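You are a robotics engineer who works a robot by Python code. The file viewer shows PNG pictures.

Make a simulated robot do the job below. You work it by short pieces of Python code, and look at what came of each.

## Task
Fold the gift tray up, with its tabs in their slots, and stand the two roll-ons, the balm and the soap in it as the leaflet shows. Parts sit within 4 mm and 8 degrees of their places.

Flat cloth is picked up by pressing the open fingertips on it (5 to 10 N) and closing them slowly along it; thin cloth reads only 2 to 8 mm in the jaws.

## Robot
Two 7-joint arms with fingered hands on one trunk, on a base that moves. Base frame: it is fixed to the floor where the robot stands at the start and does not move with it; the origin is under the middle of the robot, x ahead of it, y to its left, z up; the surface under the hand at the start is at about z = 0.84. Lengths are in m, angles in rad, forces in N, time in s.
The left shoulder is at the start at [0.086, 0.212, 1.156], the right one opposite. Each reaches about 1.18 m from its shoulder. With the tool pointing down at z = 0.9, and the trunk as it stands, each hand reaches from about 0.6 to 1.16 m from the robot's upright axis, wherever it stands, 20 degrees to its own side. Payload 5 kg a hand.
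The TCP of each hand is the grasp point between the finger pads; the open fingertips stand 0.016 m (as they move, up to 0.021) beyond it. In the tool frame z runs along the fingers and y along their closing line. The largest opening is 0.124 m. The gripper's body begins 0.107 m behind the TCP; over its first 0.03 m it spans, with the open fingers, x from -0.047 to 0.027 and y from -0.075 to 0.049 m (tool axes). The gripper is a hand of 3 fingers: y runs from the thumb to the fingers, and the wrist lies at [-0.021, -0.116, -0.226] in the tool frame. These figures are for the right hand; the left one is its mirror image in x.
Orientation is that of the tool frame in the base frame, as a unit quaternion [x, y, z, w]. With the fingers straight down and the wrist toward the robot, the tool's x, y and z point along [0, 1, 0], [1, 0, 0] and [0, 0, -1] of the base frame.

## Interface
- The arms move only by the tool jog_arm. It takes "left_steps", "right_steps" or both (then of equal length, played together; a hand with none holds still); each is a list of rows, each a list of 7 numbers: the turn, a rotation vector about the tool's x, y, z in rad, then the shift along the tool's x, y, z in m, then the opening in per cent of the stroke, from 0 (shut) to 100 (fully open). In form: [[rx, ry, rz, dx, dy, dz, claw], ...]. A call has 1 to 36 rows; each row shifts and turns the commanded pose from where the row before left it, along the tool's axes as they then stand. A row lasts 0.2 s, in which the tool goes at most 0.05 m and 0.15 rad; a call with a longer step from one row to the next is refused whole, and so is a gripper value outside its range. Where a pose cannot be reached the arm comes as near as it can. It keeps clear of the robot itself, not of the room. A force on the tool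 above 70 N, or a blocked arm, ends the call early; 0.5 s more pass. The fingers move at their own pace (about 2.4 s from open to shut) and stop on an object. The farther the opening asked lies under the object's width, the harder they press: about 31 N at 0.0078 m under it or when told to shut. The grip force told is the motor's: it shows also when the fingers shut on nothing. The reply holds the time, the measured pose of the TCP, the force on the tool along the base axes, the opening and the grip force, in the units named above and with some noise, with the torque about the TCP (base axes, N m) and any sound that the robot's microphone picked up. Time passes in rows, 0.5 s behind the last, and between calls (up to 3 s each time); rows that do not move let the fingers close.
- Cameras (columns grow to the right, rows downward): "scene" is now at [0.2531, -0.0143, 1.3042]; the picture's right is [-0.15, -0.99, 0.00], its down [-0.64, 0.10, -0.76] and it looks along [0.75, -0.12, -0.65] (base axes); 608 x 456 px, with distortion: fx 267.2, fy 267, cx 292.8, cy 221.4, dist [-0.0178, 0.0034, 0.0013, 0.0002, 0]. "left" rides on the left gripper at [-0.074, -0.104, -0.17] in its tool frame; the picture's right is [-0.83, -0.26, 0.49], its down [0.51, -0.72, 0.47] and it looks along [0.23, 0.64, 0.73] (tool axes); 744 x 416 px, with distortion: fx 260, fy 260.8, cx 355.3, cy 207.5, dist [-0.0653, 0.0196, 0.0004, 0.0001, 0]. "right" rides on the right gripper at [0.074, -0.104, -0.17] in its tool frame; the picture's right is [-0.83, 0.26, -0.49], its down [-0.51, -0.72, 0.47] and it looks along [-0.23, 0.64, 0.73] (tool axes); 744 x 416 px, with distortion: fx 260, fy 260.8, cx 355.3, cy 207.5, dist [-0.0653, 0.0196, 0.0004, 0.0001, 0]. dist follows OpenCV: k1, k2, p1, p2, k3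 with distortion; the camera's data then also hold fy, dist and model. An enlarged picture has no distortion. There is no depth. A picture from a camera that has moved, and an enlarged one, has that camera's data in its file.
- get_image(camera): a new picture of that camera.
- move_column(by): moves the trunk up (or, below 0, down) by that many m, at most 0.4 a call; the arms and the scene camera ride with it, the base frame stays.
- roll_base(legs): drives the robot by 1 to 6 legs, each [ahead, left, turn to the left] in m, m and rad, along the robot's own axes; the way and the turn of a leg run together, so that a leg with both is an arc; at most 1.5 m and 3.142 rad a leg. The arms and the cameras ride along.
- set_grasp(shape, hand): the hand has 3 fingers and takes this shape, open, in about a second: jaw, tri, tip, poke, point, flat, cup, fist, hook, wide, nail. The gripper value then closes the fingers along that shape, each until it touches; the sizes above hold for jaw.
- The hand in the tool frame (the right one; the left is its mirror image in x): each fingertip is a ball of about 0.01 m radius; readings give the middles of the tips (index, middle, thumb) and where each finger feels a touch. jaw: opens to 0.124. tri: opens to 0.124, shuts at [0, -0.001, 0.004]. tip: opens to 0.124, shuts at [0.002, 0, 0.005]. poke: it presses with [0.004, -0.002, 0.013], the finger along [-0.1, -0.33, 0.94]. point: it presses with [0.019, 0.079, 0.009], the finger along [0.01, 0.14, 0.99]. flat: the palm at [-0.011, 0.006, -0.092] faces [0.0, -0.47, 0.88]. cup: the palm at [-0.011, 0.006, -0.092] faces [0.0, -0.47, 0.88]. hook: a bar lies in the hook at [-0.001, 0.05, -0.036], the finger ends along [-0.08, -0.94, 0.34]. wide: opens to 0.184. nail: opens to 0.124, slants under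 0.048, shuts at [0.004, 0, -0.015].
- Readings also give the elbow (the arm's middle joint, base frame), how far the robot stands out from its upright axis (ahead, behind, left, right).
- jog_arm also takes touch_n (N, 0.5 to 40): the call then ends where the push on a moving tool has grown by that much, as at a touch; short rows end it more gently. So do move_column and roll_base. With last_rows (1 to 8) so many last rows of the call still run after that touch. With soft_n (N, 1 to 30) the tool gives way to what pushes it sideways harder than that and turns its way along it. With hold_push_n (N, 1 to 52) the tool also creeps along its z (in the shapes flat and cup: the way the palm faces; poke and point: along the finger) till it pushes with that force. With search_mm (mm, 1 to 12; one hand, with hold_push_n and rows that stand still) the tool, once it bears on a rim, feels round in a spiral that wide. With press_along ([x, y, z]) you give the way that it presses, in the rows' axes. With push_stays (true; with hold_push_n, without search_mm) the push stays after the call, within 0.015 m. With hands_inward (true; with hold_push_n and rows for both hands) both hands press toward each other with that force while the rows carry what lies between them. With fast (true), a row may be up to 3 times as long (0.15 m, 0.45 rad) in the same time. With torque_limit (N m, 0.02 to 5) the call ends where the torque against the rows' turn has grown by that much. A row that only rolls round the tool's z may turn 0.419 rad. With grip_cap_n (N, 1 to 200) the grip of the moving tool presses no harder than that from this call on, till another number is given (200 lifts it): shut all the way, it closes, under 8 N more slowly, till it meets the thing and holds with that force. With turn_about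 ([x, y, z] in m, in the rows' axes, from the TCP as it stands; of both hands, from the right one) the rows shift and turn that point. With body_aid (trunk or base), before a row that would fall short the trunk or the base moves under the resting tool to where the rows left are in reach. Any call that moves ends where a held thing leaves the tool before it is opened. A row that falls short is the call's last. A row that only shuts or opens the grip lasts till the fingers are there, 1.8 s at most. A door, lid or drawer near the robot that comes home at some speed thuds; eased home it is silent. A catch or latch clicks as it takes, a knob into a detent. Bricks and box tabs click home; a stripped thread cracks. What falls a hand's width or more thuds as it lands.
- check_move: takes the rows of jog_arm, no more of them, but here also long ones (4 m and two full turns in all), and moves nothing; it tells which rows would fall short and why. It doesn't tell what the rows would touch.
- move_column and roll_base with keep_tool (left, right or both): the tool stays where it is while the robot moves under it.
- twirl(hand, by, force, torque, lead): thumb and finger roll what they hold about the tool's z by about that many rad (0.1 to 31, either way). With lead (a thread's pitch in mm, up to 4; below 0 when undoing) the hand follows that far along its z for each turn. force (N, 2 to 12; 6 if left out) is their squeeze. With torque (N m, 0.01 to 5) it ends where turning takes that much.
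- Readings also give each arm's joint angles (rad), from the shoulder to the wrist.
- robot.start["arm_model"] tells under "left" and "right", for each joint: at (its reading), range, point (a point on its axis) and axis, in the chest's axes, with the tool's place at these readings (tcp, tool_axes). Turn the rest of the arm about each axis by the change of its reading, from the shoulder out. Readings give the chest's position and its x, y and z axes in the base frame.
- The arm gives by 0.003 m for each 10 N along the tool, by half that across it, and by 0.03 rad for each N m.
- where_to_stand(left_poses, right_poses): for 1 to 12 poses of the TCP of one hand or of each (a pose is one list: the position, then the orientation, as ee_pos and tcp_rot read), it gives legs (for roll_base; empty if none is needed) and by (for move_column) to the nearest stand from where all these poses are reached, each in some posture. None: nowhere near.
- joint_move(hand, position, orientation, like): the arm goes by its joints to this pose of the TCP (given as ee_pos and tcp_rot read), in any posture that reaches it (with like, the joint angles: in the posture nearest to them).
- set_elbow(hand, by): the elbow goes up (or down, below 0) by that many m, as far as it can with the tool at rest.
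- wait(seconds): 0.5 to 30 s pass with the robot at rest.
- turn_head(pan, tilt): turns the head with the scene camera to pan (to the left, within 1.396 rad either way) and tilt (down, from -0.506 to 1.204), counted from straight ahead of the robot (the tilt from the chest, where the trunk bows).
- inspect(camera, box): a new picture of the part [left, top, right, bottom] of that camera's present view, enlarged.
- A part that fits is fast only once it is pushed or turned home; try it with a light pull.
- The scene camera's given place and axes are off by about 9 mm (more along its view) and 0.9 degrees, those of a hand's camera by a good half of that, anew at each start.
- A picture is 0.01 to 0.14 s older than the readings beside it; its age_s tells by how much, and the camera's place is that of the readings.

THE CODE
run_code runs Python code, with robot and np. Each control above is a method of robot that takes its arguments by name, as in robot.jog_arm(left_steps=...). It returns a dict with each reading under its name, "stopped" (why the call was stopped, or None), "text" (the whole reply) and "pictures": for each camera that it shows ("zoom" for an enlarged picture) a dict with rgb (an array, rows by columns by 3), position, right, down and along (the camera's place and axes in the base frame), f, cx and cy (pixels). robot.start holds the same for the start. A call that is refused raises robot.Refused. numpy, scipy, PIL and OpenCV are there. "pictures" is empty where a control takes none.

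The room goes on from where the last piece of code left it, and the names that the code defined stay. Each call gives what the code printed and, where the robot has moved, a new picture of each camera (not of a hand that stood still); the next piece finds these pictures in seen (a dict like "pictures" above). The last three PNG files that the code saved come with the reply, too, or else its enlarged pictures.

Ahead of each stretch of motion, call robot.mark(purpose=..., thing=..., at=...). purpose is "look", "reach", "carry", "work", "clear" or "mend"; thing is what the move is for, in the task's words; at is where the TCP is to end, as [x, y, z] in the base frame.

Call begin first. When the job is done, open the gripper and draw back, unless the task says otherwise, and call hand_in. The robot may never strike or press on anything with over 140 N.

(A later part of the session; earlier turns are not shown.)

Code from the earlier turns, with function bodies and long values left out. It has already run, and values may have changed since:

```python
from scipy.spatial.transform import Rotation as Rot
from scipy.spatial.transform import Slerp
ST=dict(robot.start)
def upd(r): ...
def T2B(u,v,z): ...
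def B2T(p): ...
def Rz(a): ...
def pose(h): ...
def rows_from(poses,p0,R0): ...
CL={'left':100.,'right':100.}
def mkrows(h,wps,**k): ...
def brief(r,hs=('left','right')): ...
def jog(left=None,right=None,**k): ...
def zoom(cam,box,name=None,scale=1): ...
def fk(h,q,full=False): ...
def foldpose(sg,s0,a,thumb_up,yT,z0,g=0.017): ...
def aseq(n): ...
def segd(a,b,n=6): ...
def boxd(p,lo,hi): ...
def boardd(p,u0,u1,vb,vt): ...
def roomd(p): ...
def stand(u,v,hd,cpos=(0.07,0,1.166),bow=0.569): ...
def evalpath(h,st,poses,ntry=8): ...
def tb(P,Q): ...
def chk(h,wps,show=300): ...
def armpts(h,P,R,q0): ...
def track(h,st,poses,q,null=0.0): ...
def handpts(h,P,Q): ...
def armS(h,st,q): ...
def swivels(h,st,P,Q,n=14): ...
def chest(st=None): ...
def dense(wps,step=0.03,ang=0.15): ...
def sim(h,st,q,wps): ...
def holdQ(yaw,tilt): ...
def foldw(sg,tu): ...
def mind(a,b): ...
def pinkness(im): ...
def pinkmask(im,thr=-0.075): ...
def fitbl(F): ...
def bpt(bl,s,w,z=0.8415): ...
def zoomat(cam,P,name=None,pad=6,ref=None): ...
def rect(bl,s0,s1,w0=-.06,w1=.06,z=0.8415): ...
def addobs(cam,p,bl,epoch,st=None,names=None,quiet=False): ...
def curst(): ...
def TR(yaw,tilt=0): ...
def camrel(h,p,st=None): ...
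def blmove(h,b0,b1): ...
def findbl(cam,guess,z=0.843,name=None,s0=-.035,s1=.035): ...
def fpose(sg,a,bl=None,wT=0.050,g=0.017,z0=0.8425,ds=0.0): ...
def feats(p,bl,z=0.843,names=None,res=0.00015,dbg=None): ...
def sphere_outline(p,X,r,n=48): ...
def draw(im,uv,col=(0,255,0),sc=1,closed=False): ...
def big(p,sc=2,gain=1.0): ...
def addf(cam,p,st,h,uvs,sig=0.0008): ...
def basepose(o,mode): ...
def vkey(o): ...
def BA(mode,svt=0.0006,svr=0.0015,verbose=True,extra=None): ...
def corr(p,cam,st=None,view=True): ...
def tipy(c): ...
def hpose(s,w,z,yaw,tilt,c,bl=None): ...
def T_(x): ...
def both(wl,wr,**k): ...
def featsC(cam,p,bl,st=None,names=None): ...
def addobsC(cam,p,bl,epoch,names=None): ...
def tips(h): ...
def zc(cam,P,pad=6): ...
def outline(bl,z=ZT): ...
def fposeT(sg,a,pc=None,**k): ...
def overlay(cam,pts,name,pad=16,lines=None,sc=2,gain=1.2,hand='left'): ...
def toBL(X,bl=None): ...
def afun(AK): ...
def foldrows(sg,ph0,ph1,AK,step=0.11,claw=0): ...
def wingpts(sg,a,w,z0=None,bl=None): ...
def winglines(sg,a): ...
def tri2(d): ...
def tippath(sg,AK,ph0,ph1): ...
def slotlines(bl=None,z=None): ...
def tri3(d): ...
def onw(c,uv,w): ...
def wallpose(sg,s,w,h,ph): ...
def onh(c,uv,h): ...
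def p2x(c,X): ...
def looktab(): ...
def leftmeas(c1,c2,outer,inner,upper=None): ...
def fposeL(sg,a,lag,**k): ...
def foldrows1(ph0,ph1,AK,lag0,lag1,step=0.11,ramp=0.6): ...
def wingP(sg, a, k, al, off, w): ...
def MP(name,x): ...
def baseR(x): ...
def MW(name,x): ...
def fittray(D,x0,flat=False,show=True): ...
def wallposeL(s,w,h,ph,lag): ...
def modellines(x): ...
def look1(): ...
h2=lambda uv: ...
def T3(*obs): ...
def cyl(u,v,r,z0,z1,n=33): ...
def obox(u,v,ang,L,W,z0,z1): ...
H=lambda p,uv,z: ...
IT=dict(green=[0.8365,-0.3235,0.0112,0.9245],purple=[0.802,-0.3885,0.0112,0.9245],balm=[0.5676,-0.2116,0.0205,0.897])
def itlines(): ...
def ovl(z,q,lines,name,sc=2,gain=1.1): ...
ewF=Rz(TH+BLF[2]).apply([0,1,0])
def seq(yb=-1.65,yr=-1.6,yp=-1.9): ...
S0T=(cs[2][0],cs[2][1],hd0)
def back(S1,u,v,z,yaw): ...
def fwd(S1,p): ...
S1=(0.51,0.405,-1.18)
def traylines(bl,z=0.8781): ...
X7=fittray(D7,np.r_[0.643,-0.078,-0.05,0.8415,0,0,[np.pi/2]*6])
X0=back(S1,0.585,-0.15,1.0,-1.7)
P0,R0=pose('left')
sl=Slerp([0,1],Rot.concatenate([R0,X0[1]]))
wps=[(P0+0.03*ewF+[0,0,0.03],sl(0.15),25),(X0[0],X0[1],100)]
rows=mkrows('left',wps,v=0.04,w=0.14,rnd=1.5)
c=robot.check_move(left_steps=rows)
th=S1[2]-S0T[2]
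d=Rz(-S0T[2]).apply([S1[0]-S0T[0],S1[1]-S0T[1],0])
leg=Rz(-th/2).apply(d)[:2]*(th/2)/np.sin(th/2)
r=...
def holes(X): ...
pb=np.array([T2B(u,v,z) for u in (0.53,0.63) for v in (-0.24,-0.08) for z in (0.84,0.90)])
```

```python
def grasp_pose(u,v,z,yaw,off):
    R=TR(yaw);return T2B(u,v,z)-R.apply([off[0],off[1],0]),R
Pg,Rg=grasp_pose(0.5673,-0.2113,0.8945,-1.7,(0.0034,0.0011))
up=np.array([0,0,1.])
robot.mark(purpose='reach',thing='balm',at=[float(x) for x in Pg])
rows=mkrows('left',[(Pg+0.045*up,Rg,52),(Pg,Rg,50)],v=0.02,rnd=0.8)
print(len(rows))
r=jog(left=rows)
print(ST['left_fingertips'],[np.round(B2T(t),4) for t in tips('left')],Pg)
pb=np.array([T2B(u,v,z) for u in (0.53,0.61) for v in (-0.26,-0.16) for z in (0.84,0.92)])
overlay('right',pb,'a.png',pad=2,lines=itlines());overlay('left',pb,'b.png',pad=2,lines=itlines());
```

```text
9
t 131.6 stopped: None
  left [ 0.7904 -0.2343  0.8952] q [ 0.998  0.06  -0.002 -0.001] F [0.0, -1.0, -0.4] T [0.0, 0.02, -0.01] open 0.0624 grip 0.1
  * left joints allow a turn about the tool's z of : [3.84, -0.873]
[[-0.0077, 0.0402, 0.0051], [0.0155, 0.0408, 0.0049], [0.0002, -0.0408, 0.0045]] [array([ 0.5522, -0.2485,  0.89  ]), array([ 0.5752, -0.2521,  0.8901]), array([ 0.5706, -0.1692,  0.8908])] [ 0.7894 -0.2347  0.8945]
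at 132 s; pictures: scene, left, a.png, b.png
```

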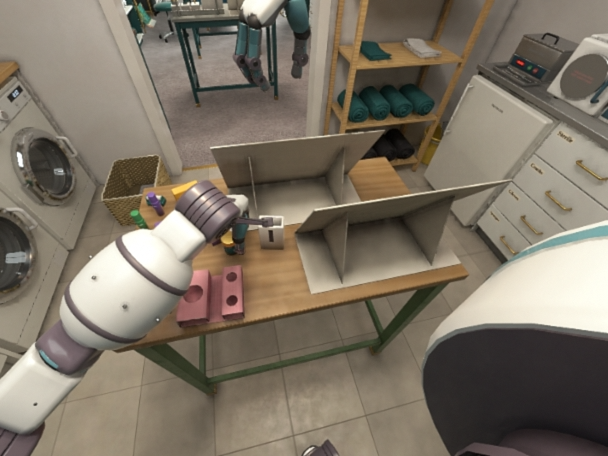

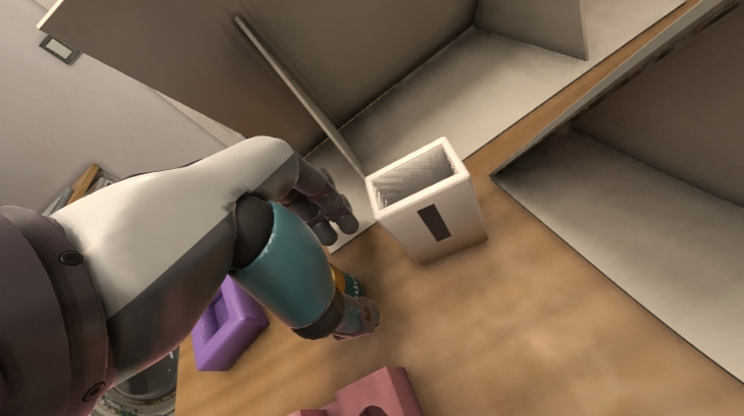

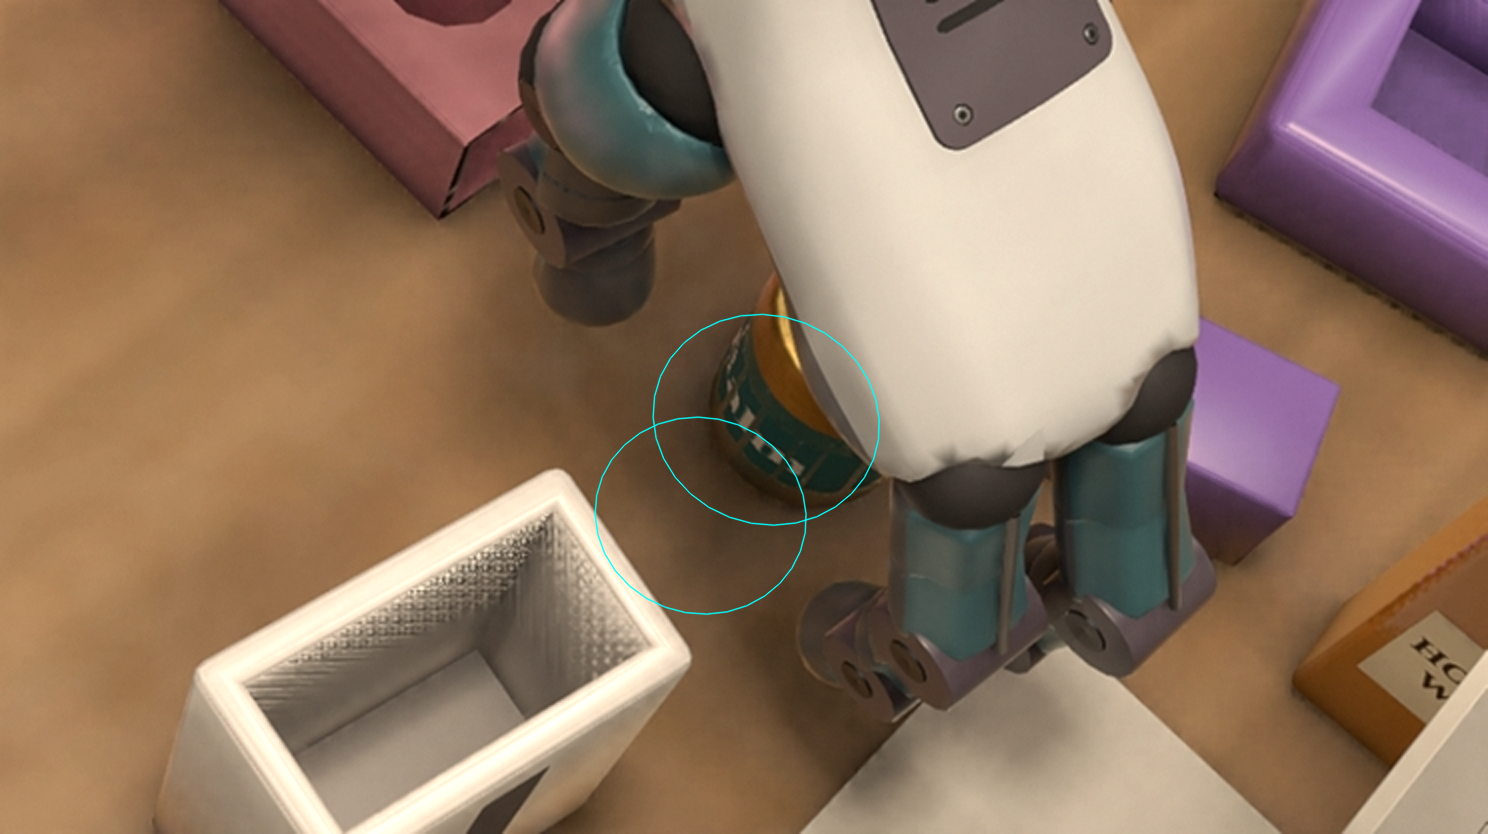

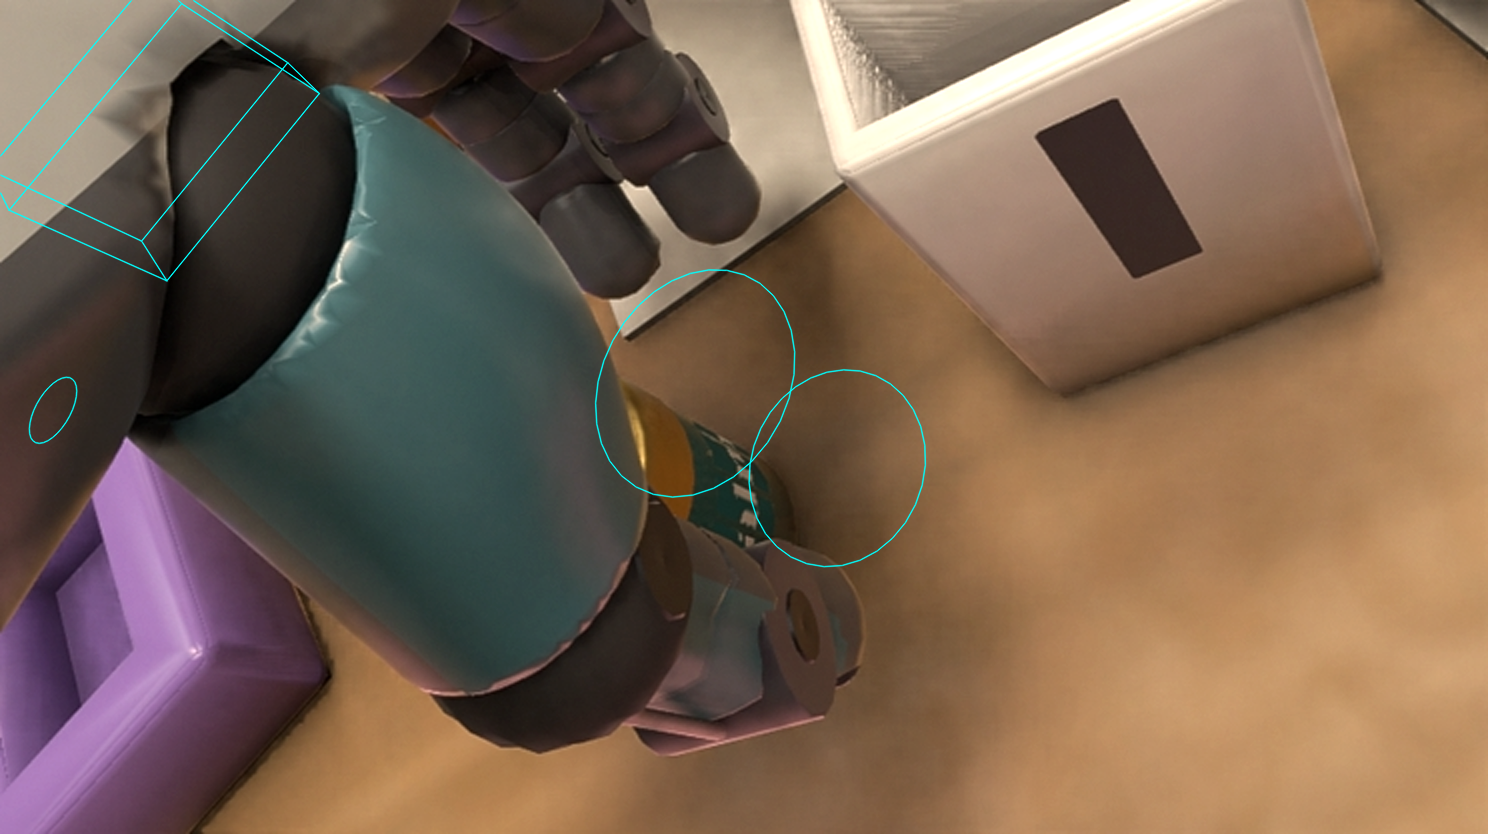

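```python
print(r['text']);print(np.round(rows,4))
hous=[np.array([T2B(0.5192,-0.197,.84),T2B(0.4608,-0.1834,.84),T2B(0.4512,-0.2196,.84)]),np.array([T2B(0.5192,-0.197,.84),T2B(0.5199,-0.1966,.9383)]),np.array([T2B(0.6482,-0.2331,.84),T2B(0.6196,-0.2446,.84)])]
pb=np.array([T2B(u,v,z) for u in (0.50,0.66) for v in (-0.27,-0.12) for z in (0.84,0.92)])
LL=itlines()+hous+modellines(X7)
zR9,qR9,_=overlay('right',pb,'a.png',pad=2,lines=LL);zL9,qL9,_=overlay('left',pb,'b.png',pad=2,lines=LL);zS9,qS9,_=overlay('scene',pb,'c.png',pad=2,lines=LL);
```

```text
t: 131.6
left_ee_pos: [0.7904, -0.2343, 0.8952]
left_tcp_rot: [0.998, 0.06, -0.002, -0.001]
left_force: [0.0, -1.0, -0.4]
left_wrist_torque: [0.0, 0.02, -0.01]
left_opening: 0.0624
left_grasp_force: 0.1
left_shape: jaw
left_fingertips: [[-0.0077, 0.0402, 0.0051], [0.0155, 0.0408, 0.0049], [0.0002, -0.0408, 0.0045]]
left_joint angles: [1.145, 0.264, -1.18, 1.923, 0.414, -1.468, 0.81]
left_elbow: [1.0667, 0.216, 0.9948]
right_ee_pos: [0.6897, -0.3534, 1.2502]
right_tcp_rot: [0.51, 0.859, -0.048, -0.026]
right_force: [-0.2, 0.2, 0.2]
right_wrist_torque: [-0.02, 0.0, -0.01]
right_opening: 0.0495
right_grasp_force: 0.0
right_shape: jaw
right_fingertips: [[0.0091, 0.0341, 0.0049], [-0.0163, 0.034, 0.0048], [0.0, -0.0366, 0.0032]]
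right_joint angles: [-0.41, 2.053, 0.876, 1.749, 2.353, -1.239, -0.97]
right_elbow: [0.2291, -0.2129, 1.4765]
left joints allow a turn about the tool's z of: [3.84, -0.873]
trunk travel left (down, up): [-0.499, 0.065]
robot x, y, heading: [0.5822, 0.3487, -0.929]
stands out: [0.69, 0.26, 0.382, 0.714]
chest position: [0.6021, 0.3241, 1.3178]
chest axes: [[0.5637, -0.7542, -0.3368], [0.801, 0.5987, 0.0], [0.2017, -0.2698, 0.9416]]
head pan, tilt: [-0.6, 0.878]
[[ 0.0003 -0.0003 -0.0001 -0.0009  0.0046  0.0044 96.4772]
 [ 0.0007 -0.0006 -0.0001 -0.002   0.0099  0.0095 88.9283]
 [ 0.0009 -0.0008 -0.0001 -0.0026  0.0132  0.0127 78.863 ]
 [ 0.0009 -0.0008 -0.0001 -0.0026  0.0132  0.0127 68.7978]
 [ 0.0009 -0.0008 -0.0001 -0.0026  0.0129  0.0128 58.7326]
 [ 0.0006 -0.0005 -0.0001 -0.0015  0.0077  0.0151 51.7276]
 [ 0.      0.      0.     -0.0003  0.0015  0.0179 50.9049]
 [ 0.      0.      0.      0.      0.      0.0139 50.2879]
 [ 0.      0.      0.      0.      0.      0.0065 50.    ]]
at 132 s; pictures: a.png, b.png, c.png
```

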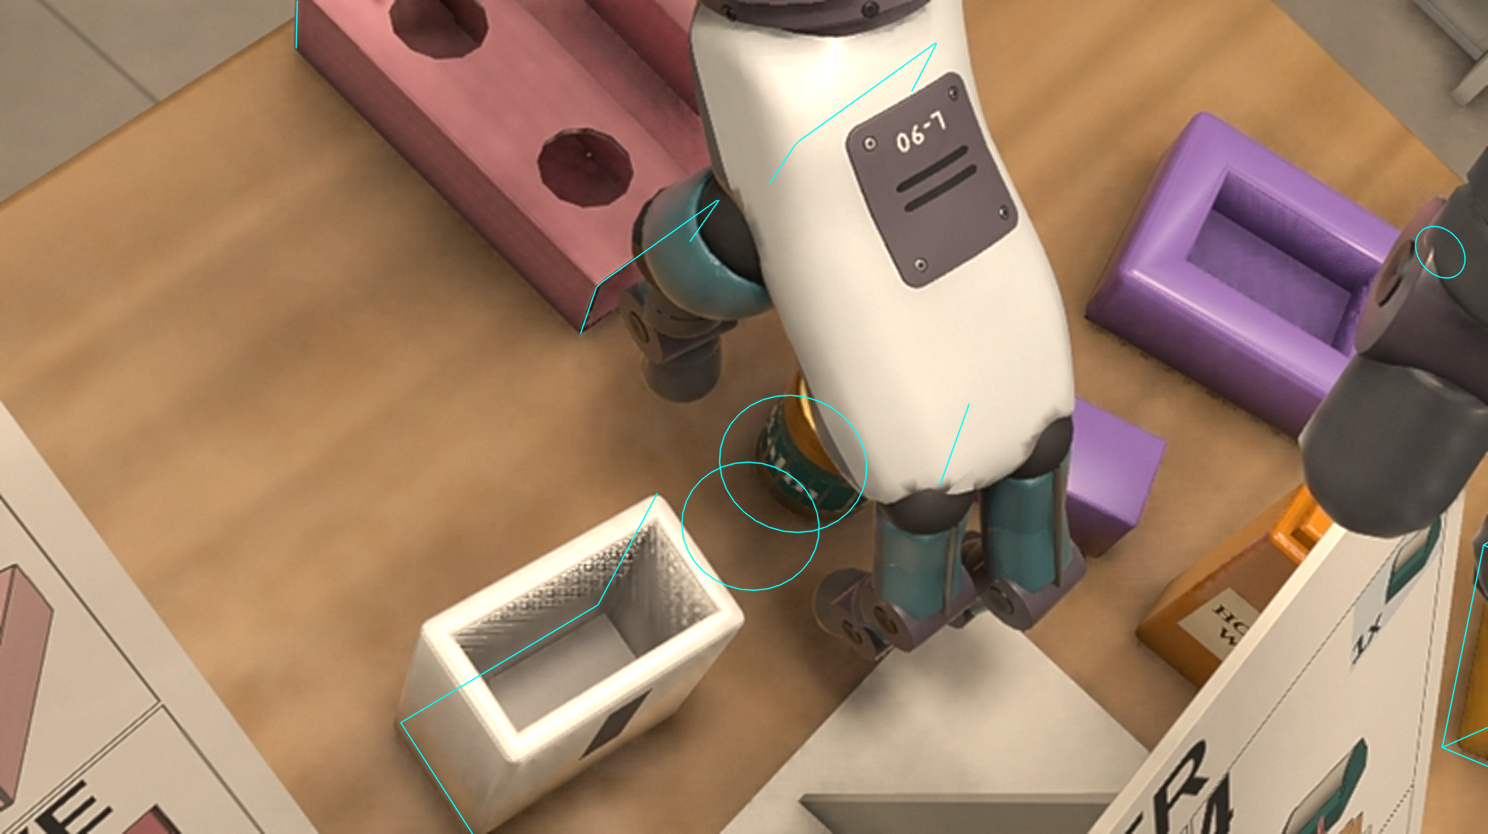

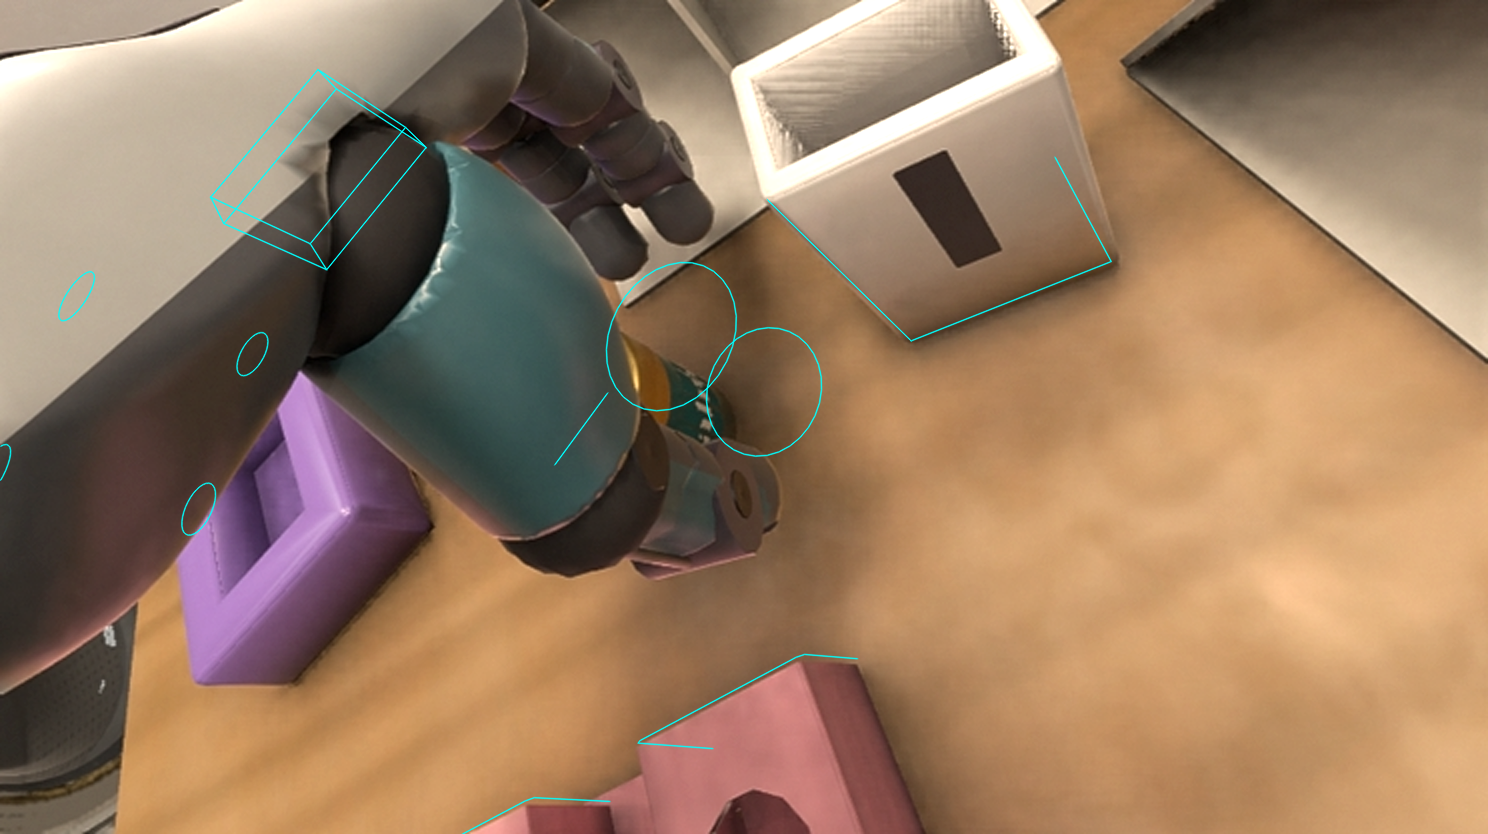

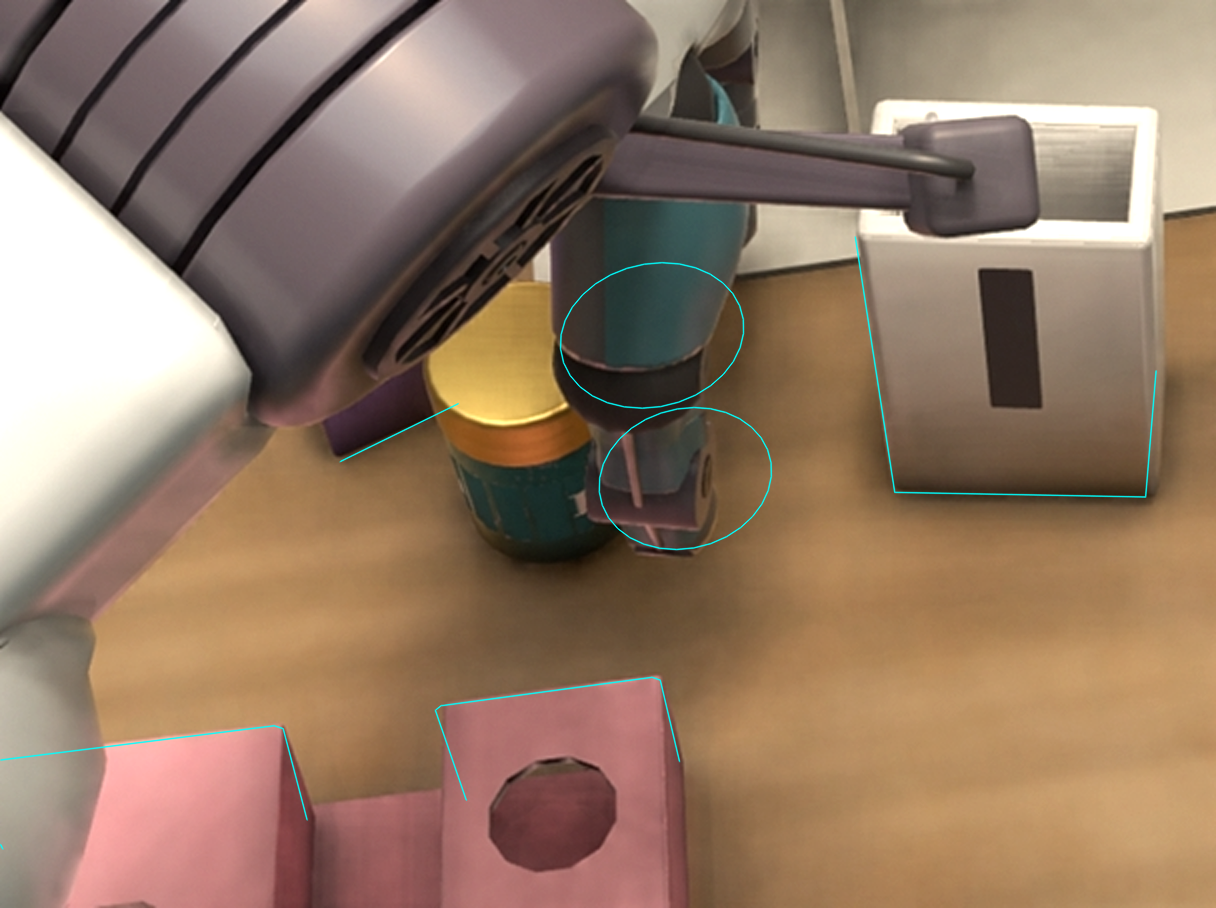

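```python
c=H(qS9,(518,354),0.897);print(c)
IT['balm'][:2]=[c[0],c[1]]
LL=cyl(c[0],c[1],0.0205,0.84,0.897)+cyl(c[0],c[1],0.0208,0.885,0.885)[:1]
pb=np.array([T2B(u,v,z) for u in (0.56,0.63) for v in (-0.24,-0.17) for z in (0.84,0.90)])
overlay('right',pb,'a.png',pad=2,lines=LL,gain=1.5);overlay('left',pb,'b.png',pad=2,lines=LL,gain=1.5);overlay('scene',pb,'c.png',pad=2,lines=LL);
P,R=pose('left');print(R.inv().apply(T2B(*c)-P))
```

```text
[ 0.5974 -0.212   0.897 ]
[ 0.0323 -0.0018 -0.0019]
at 132 s; pictures: a.png, b.png, c.png
```

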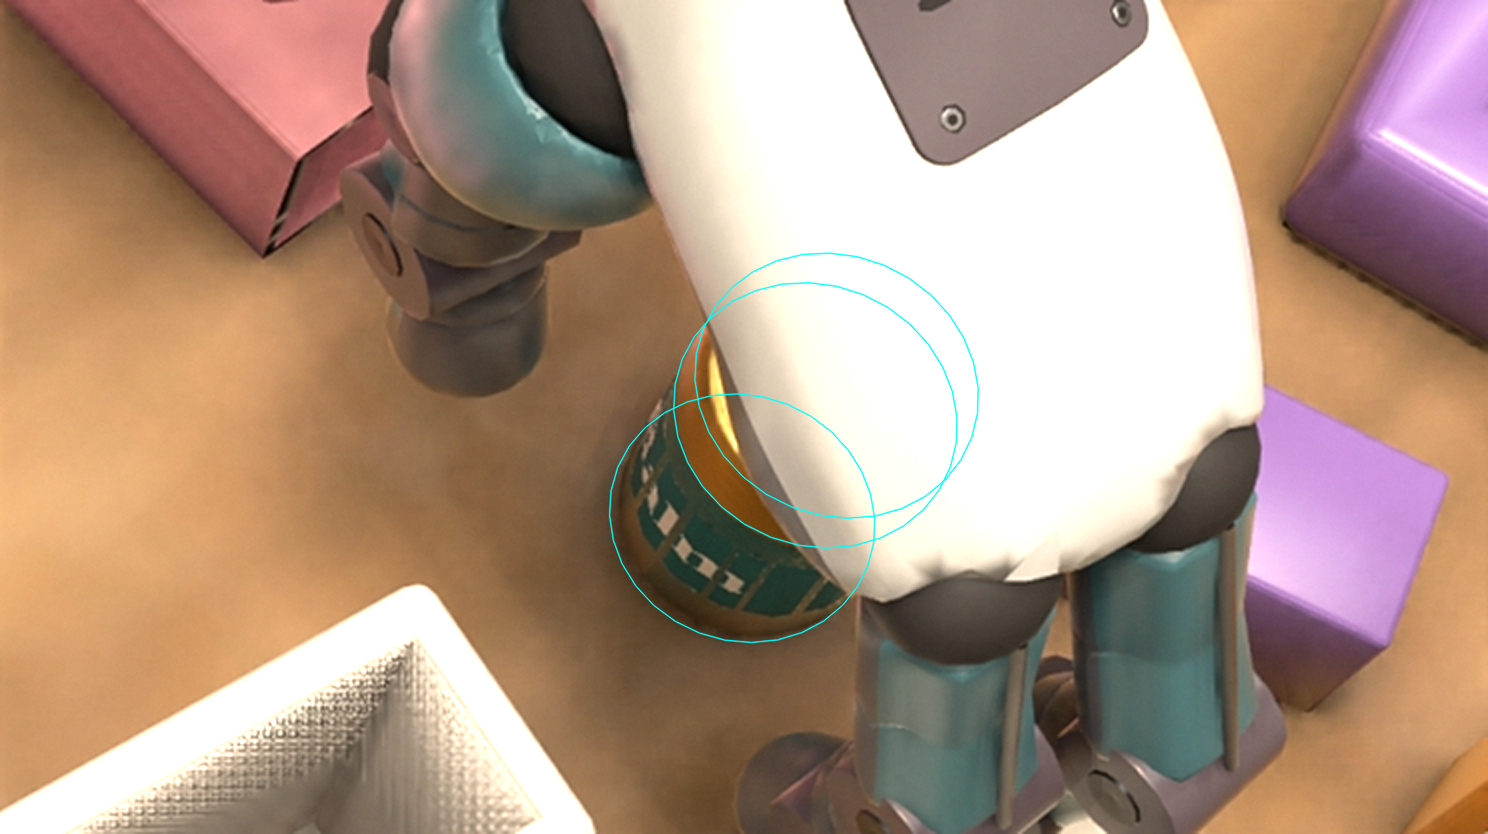

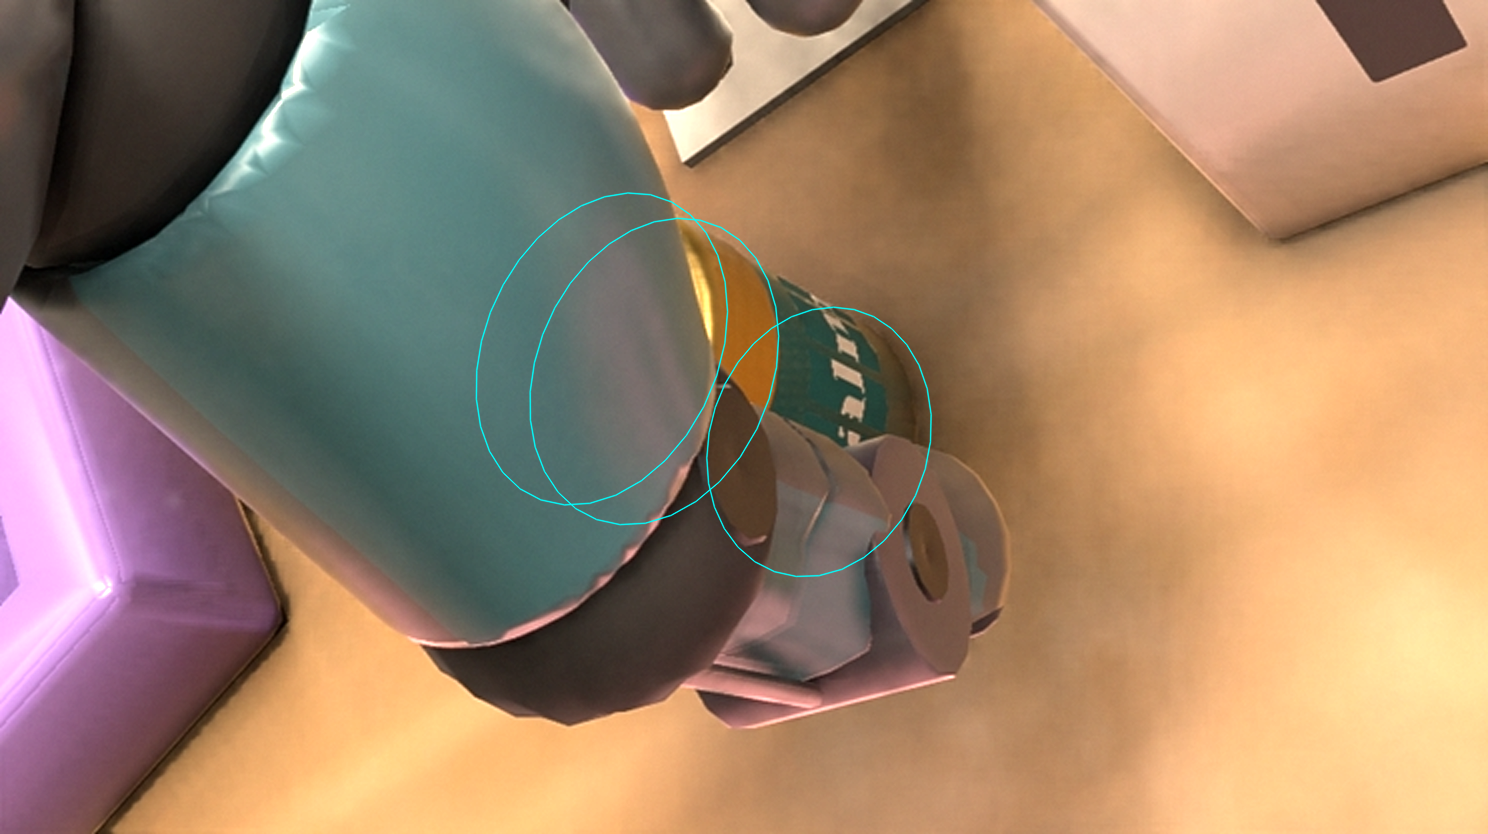

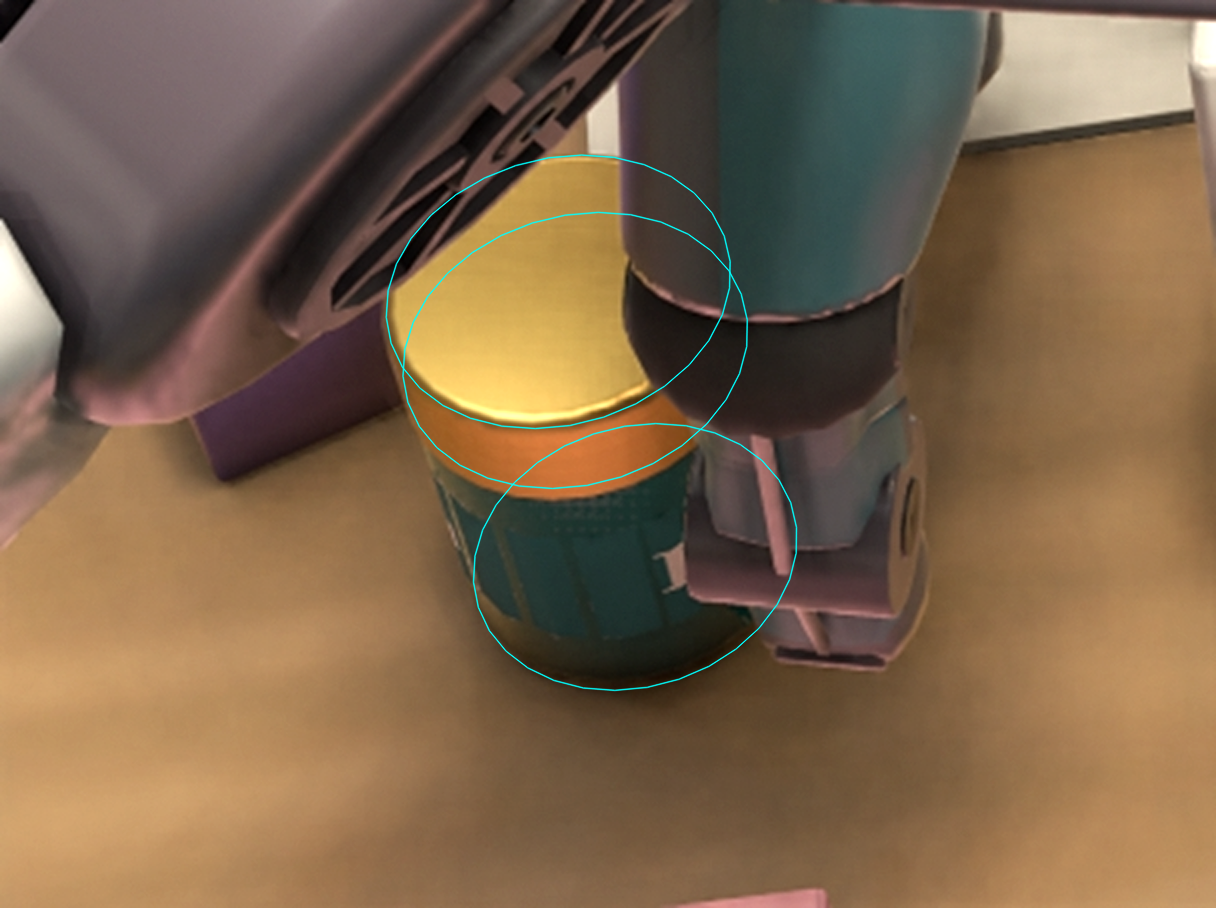

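```python
Pg,Rg=grasp_pose(0.5976,-0.2120,0.8945,-1.7,(0.0034,0.0011))
robot.mark(purpose='mend',thing='balm',at=[float(x) for x in Pg])
r=jog(left=mkrows('left',[(Pg,Rg,50)],v=0.012))
print([np.round(B2T(t),4) for t in tips('left')],Pg)
overlay('right',pb,'a.png',pad=6,lines=LL,gain=1.5);overlay('left',pb,'b.png',pad=6,lines=LL,gain=1.5);
```

```text
t 133.5 stopped: None
  left [ 0.8169 -0.2284  0.894 ] q [0.998 0.061 0.002 0.   ] F [-0.3, -0.3, 0.0] T [-0.02, -0.01, -0.01] open 0.0624 grip 0.1
  * left joints allow a turn about the tool's z of : [3.84, -0.873]
[array([ 0.5795, -0.2494,  0.8889]), array([ 0.6024, -0.2529,  0.8892]), array([ 0.5977, -0.17  ,  0.8895])] [ 0.819  -0.2279  0.8945]
at 134 s; pictures: scene, left, a.png, b.png
```

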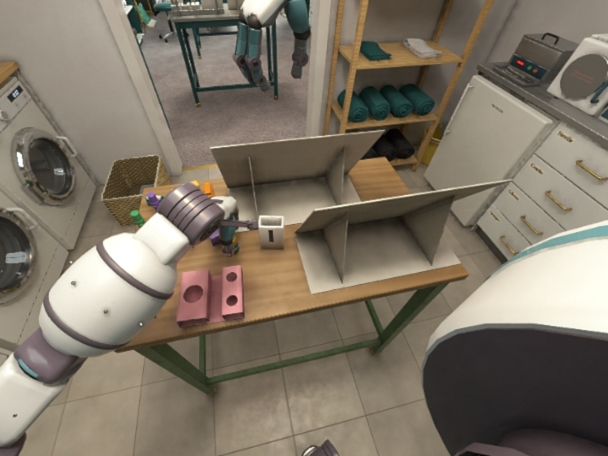

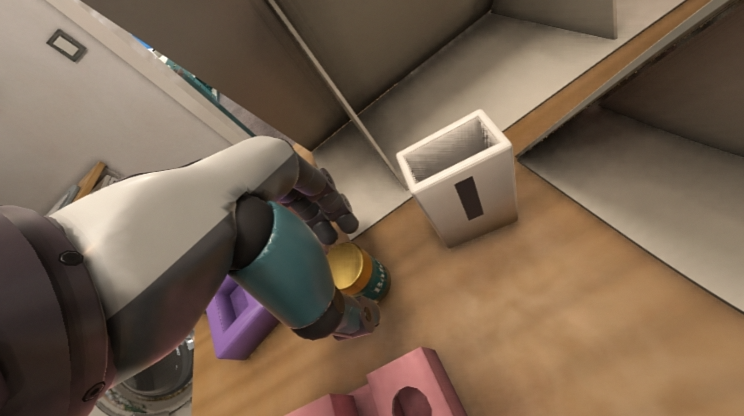

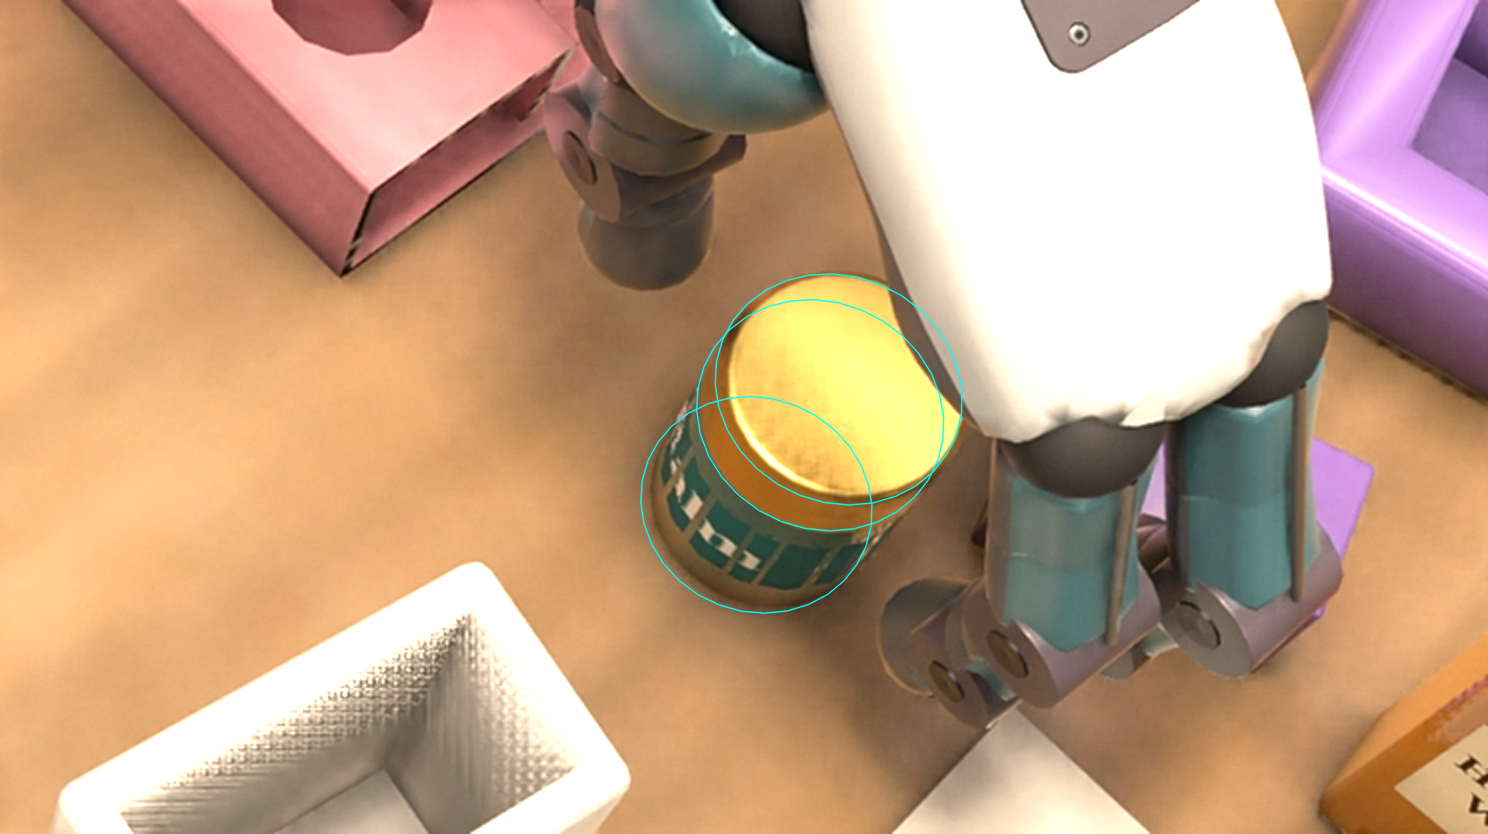

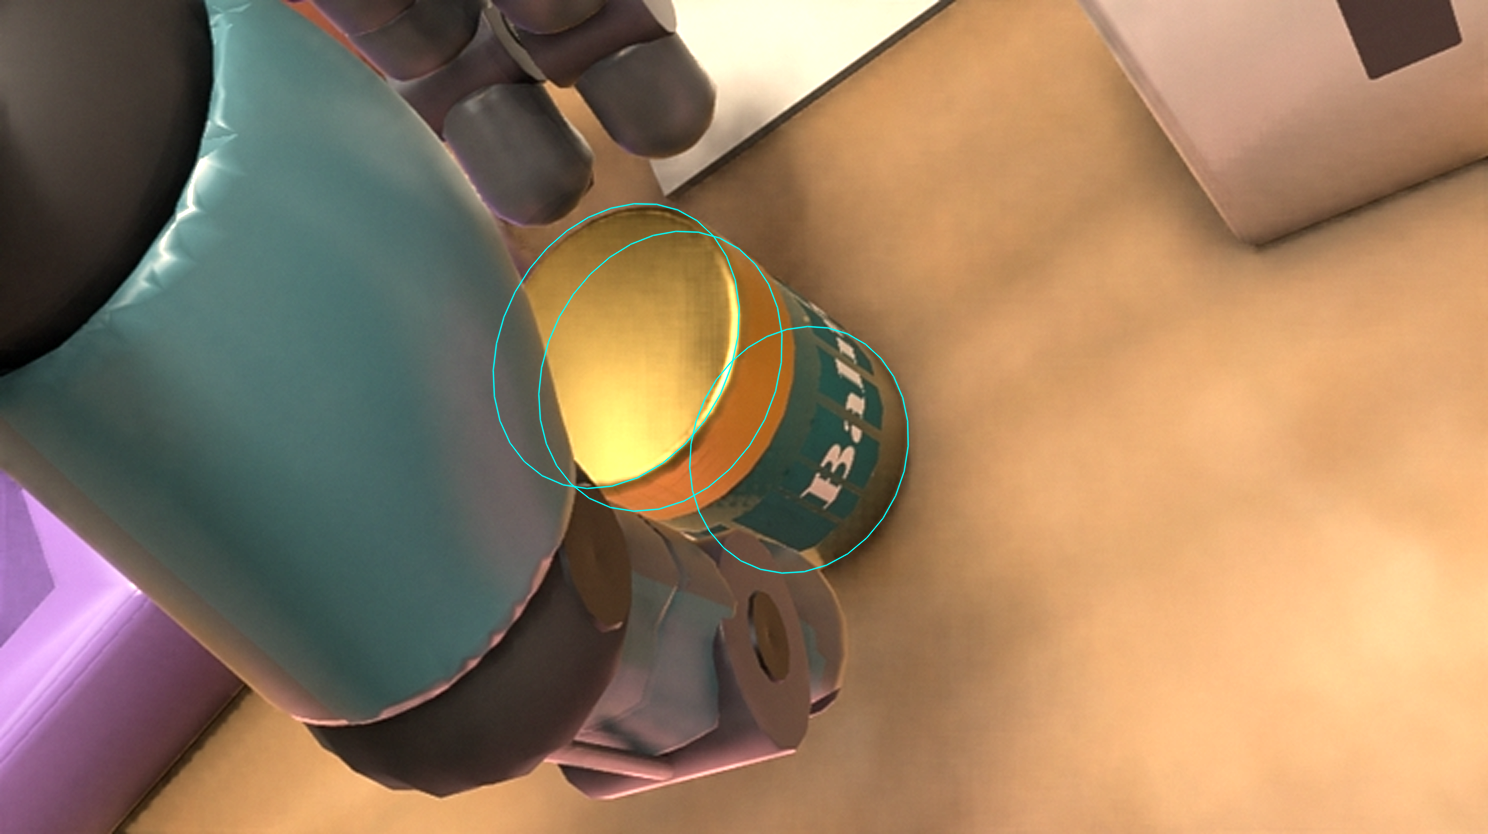

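```python
P,R=pose('left')
robot.mark(purpose='reach',thing='balm',at=[float(x) for x in Pg])
Pc=Pg+np.array([0.0005,0,0.0006])
r=jog(left=rows_from([(Pc,R,42),(Pc,R,0),(Pc,R,0)],P,R),grip_cap_n=14)
print(ST['left_fingertips'],ST.get('left_touch'))
overlay('right',pb,'a.png',pad=6,lines=LL,gain=1.5);overlay('left',pb,'b.png',pad=6,lines=LL,gain=1.5);
```

```text
t 135.4 stopped: None
  left [ 0.8198 -0.228   0.894 ] q [0.998 0.061 0.002 0.   ] F [-0.3, 0.0, -0.4] T [0.0, 0.01, -0.01] open 0.0321 grip 10.2
  * left_mean force : [-0.35, -0.2, 0.69]
  * left_touch : [[-0.0052, 0.0166, 0.0061], [0.0118, 0.0168, 0.0048], [0.0016, -0.021, 0.0041]]
  * right_mean force : [-0.06, -0.27, -0.25]
  * left joints allow a turn about the tool's z of : [3.84, -0.873]
[[-0.0092, 0.0221, 0.0051], [0.0155, 0.0253, 0.0052], [0.0013, -0.0288, 0.0032]] [[-0.0052, 0.0166, 0.0061], [0.0118, 0.0168, 0.0048], [0.0016, -0.021, 0.0041]]
at 135 s; pictures: scene, left, a.png, b.png
```

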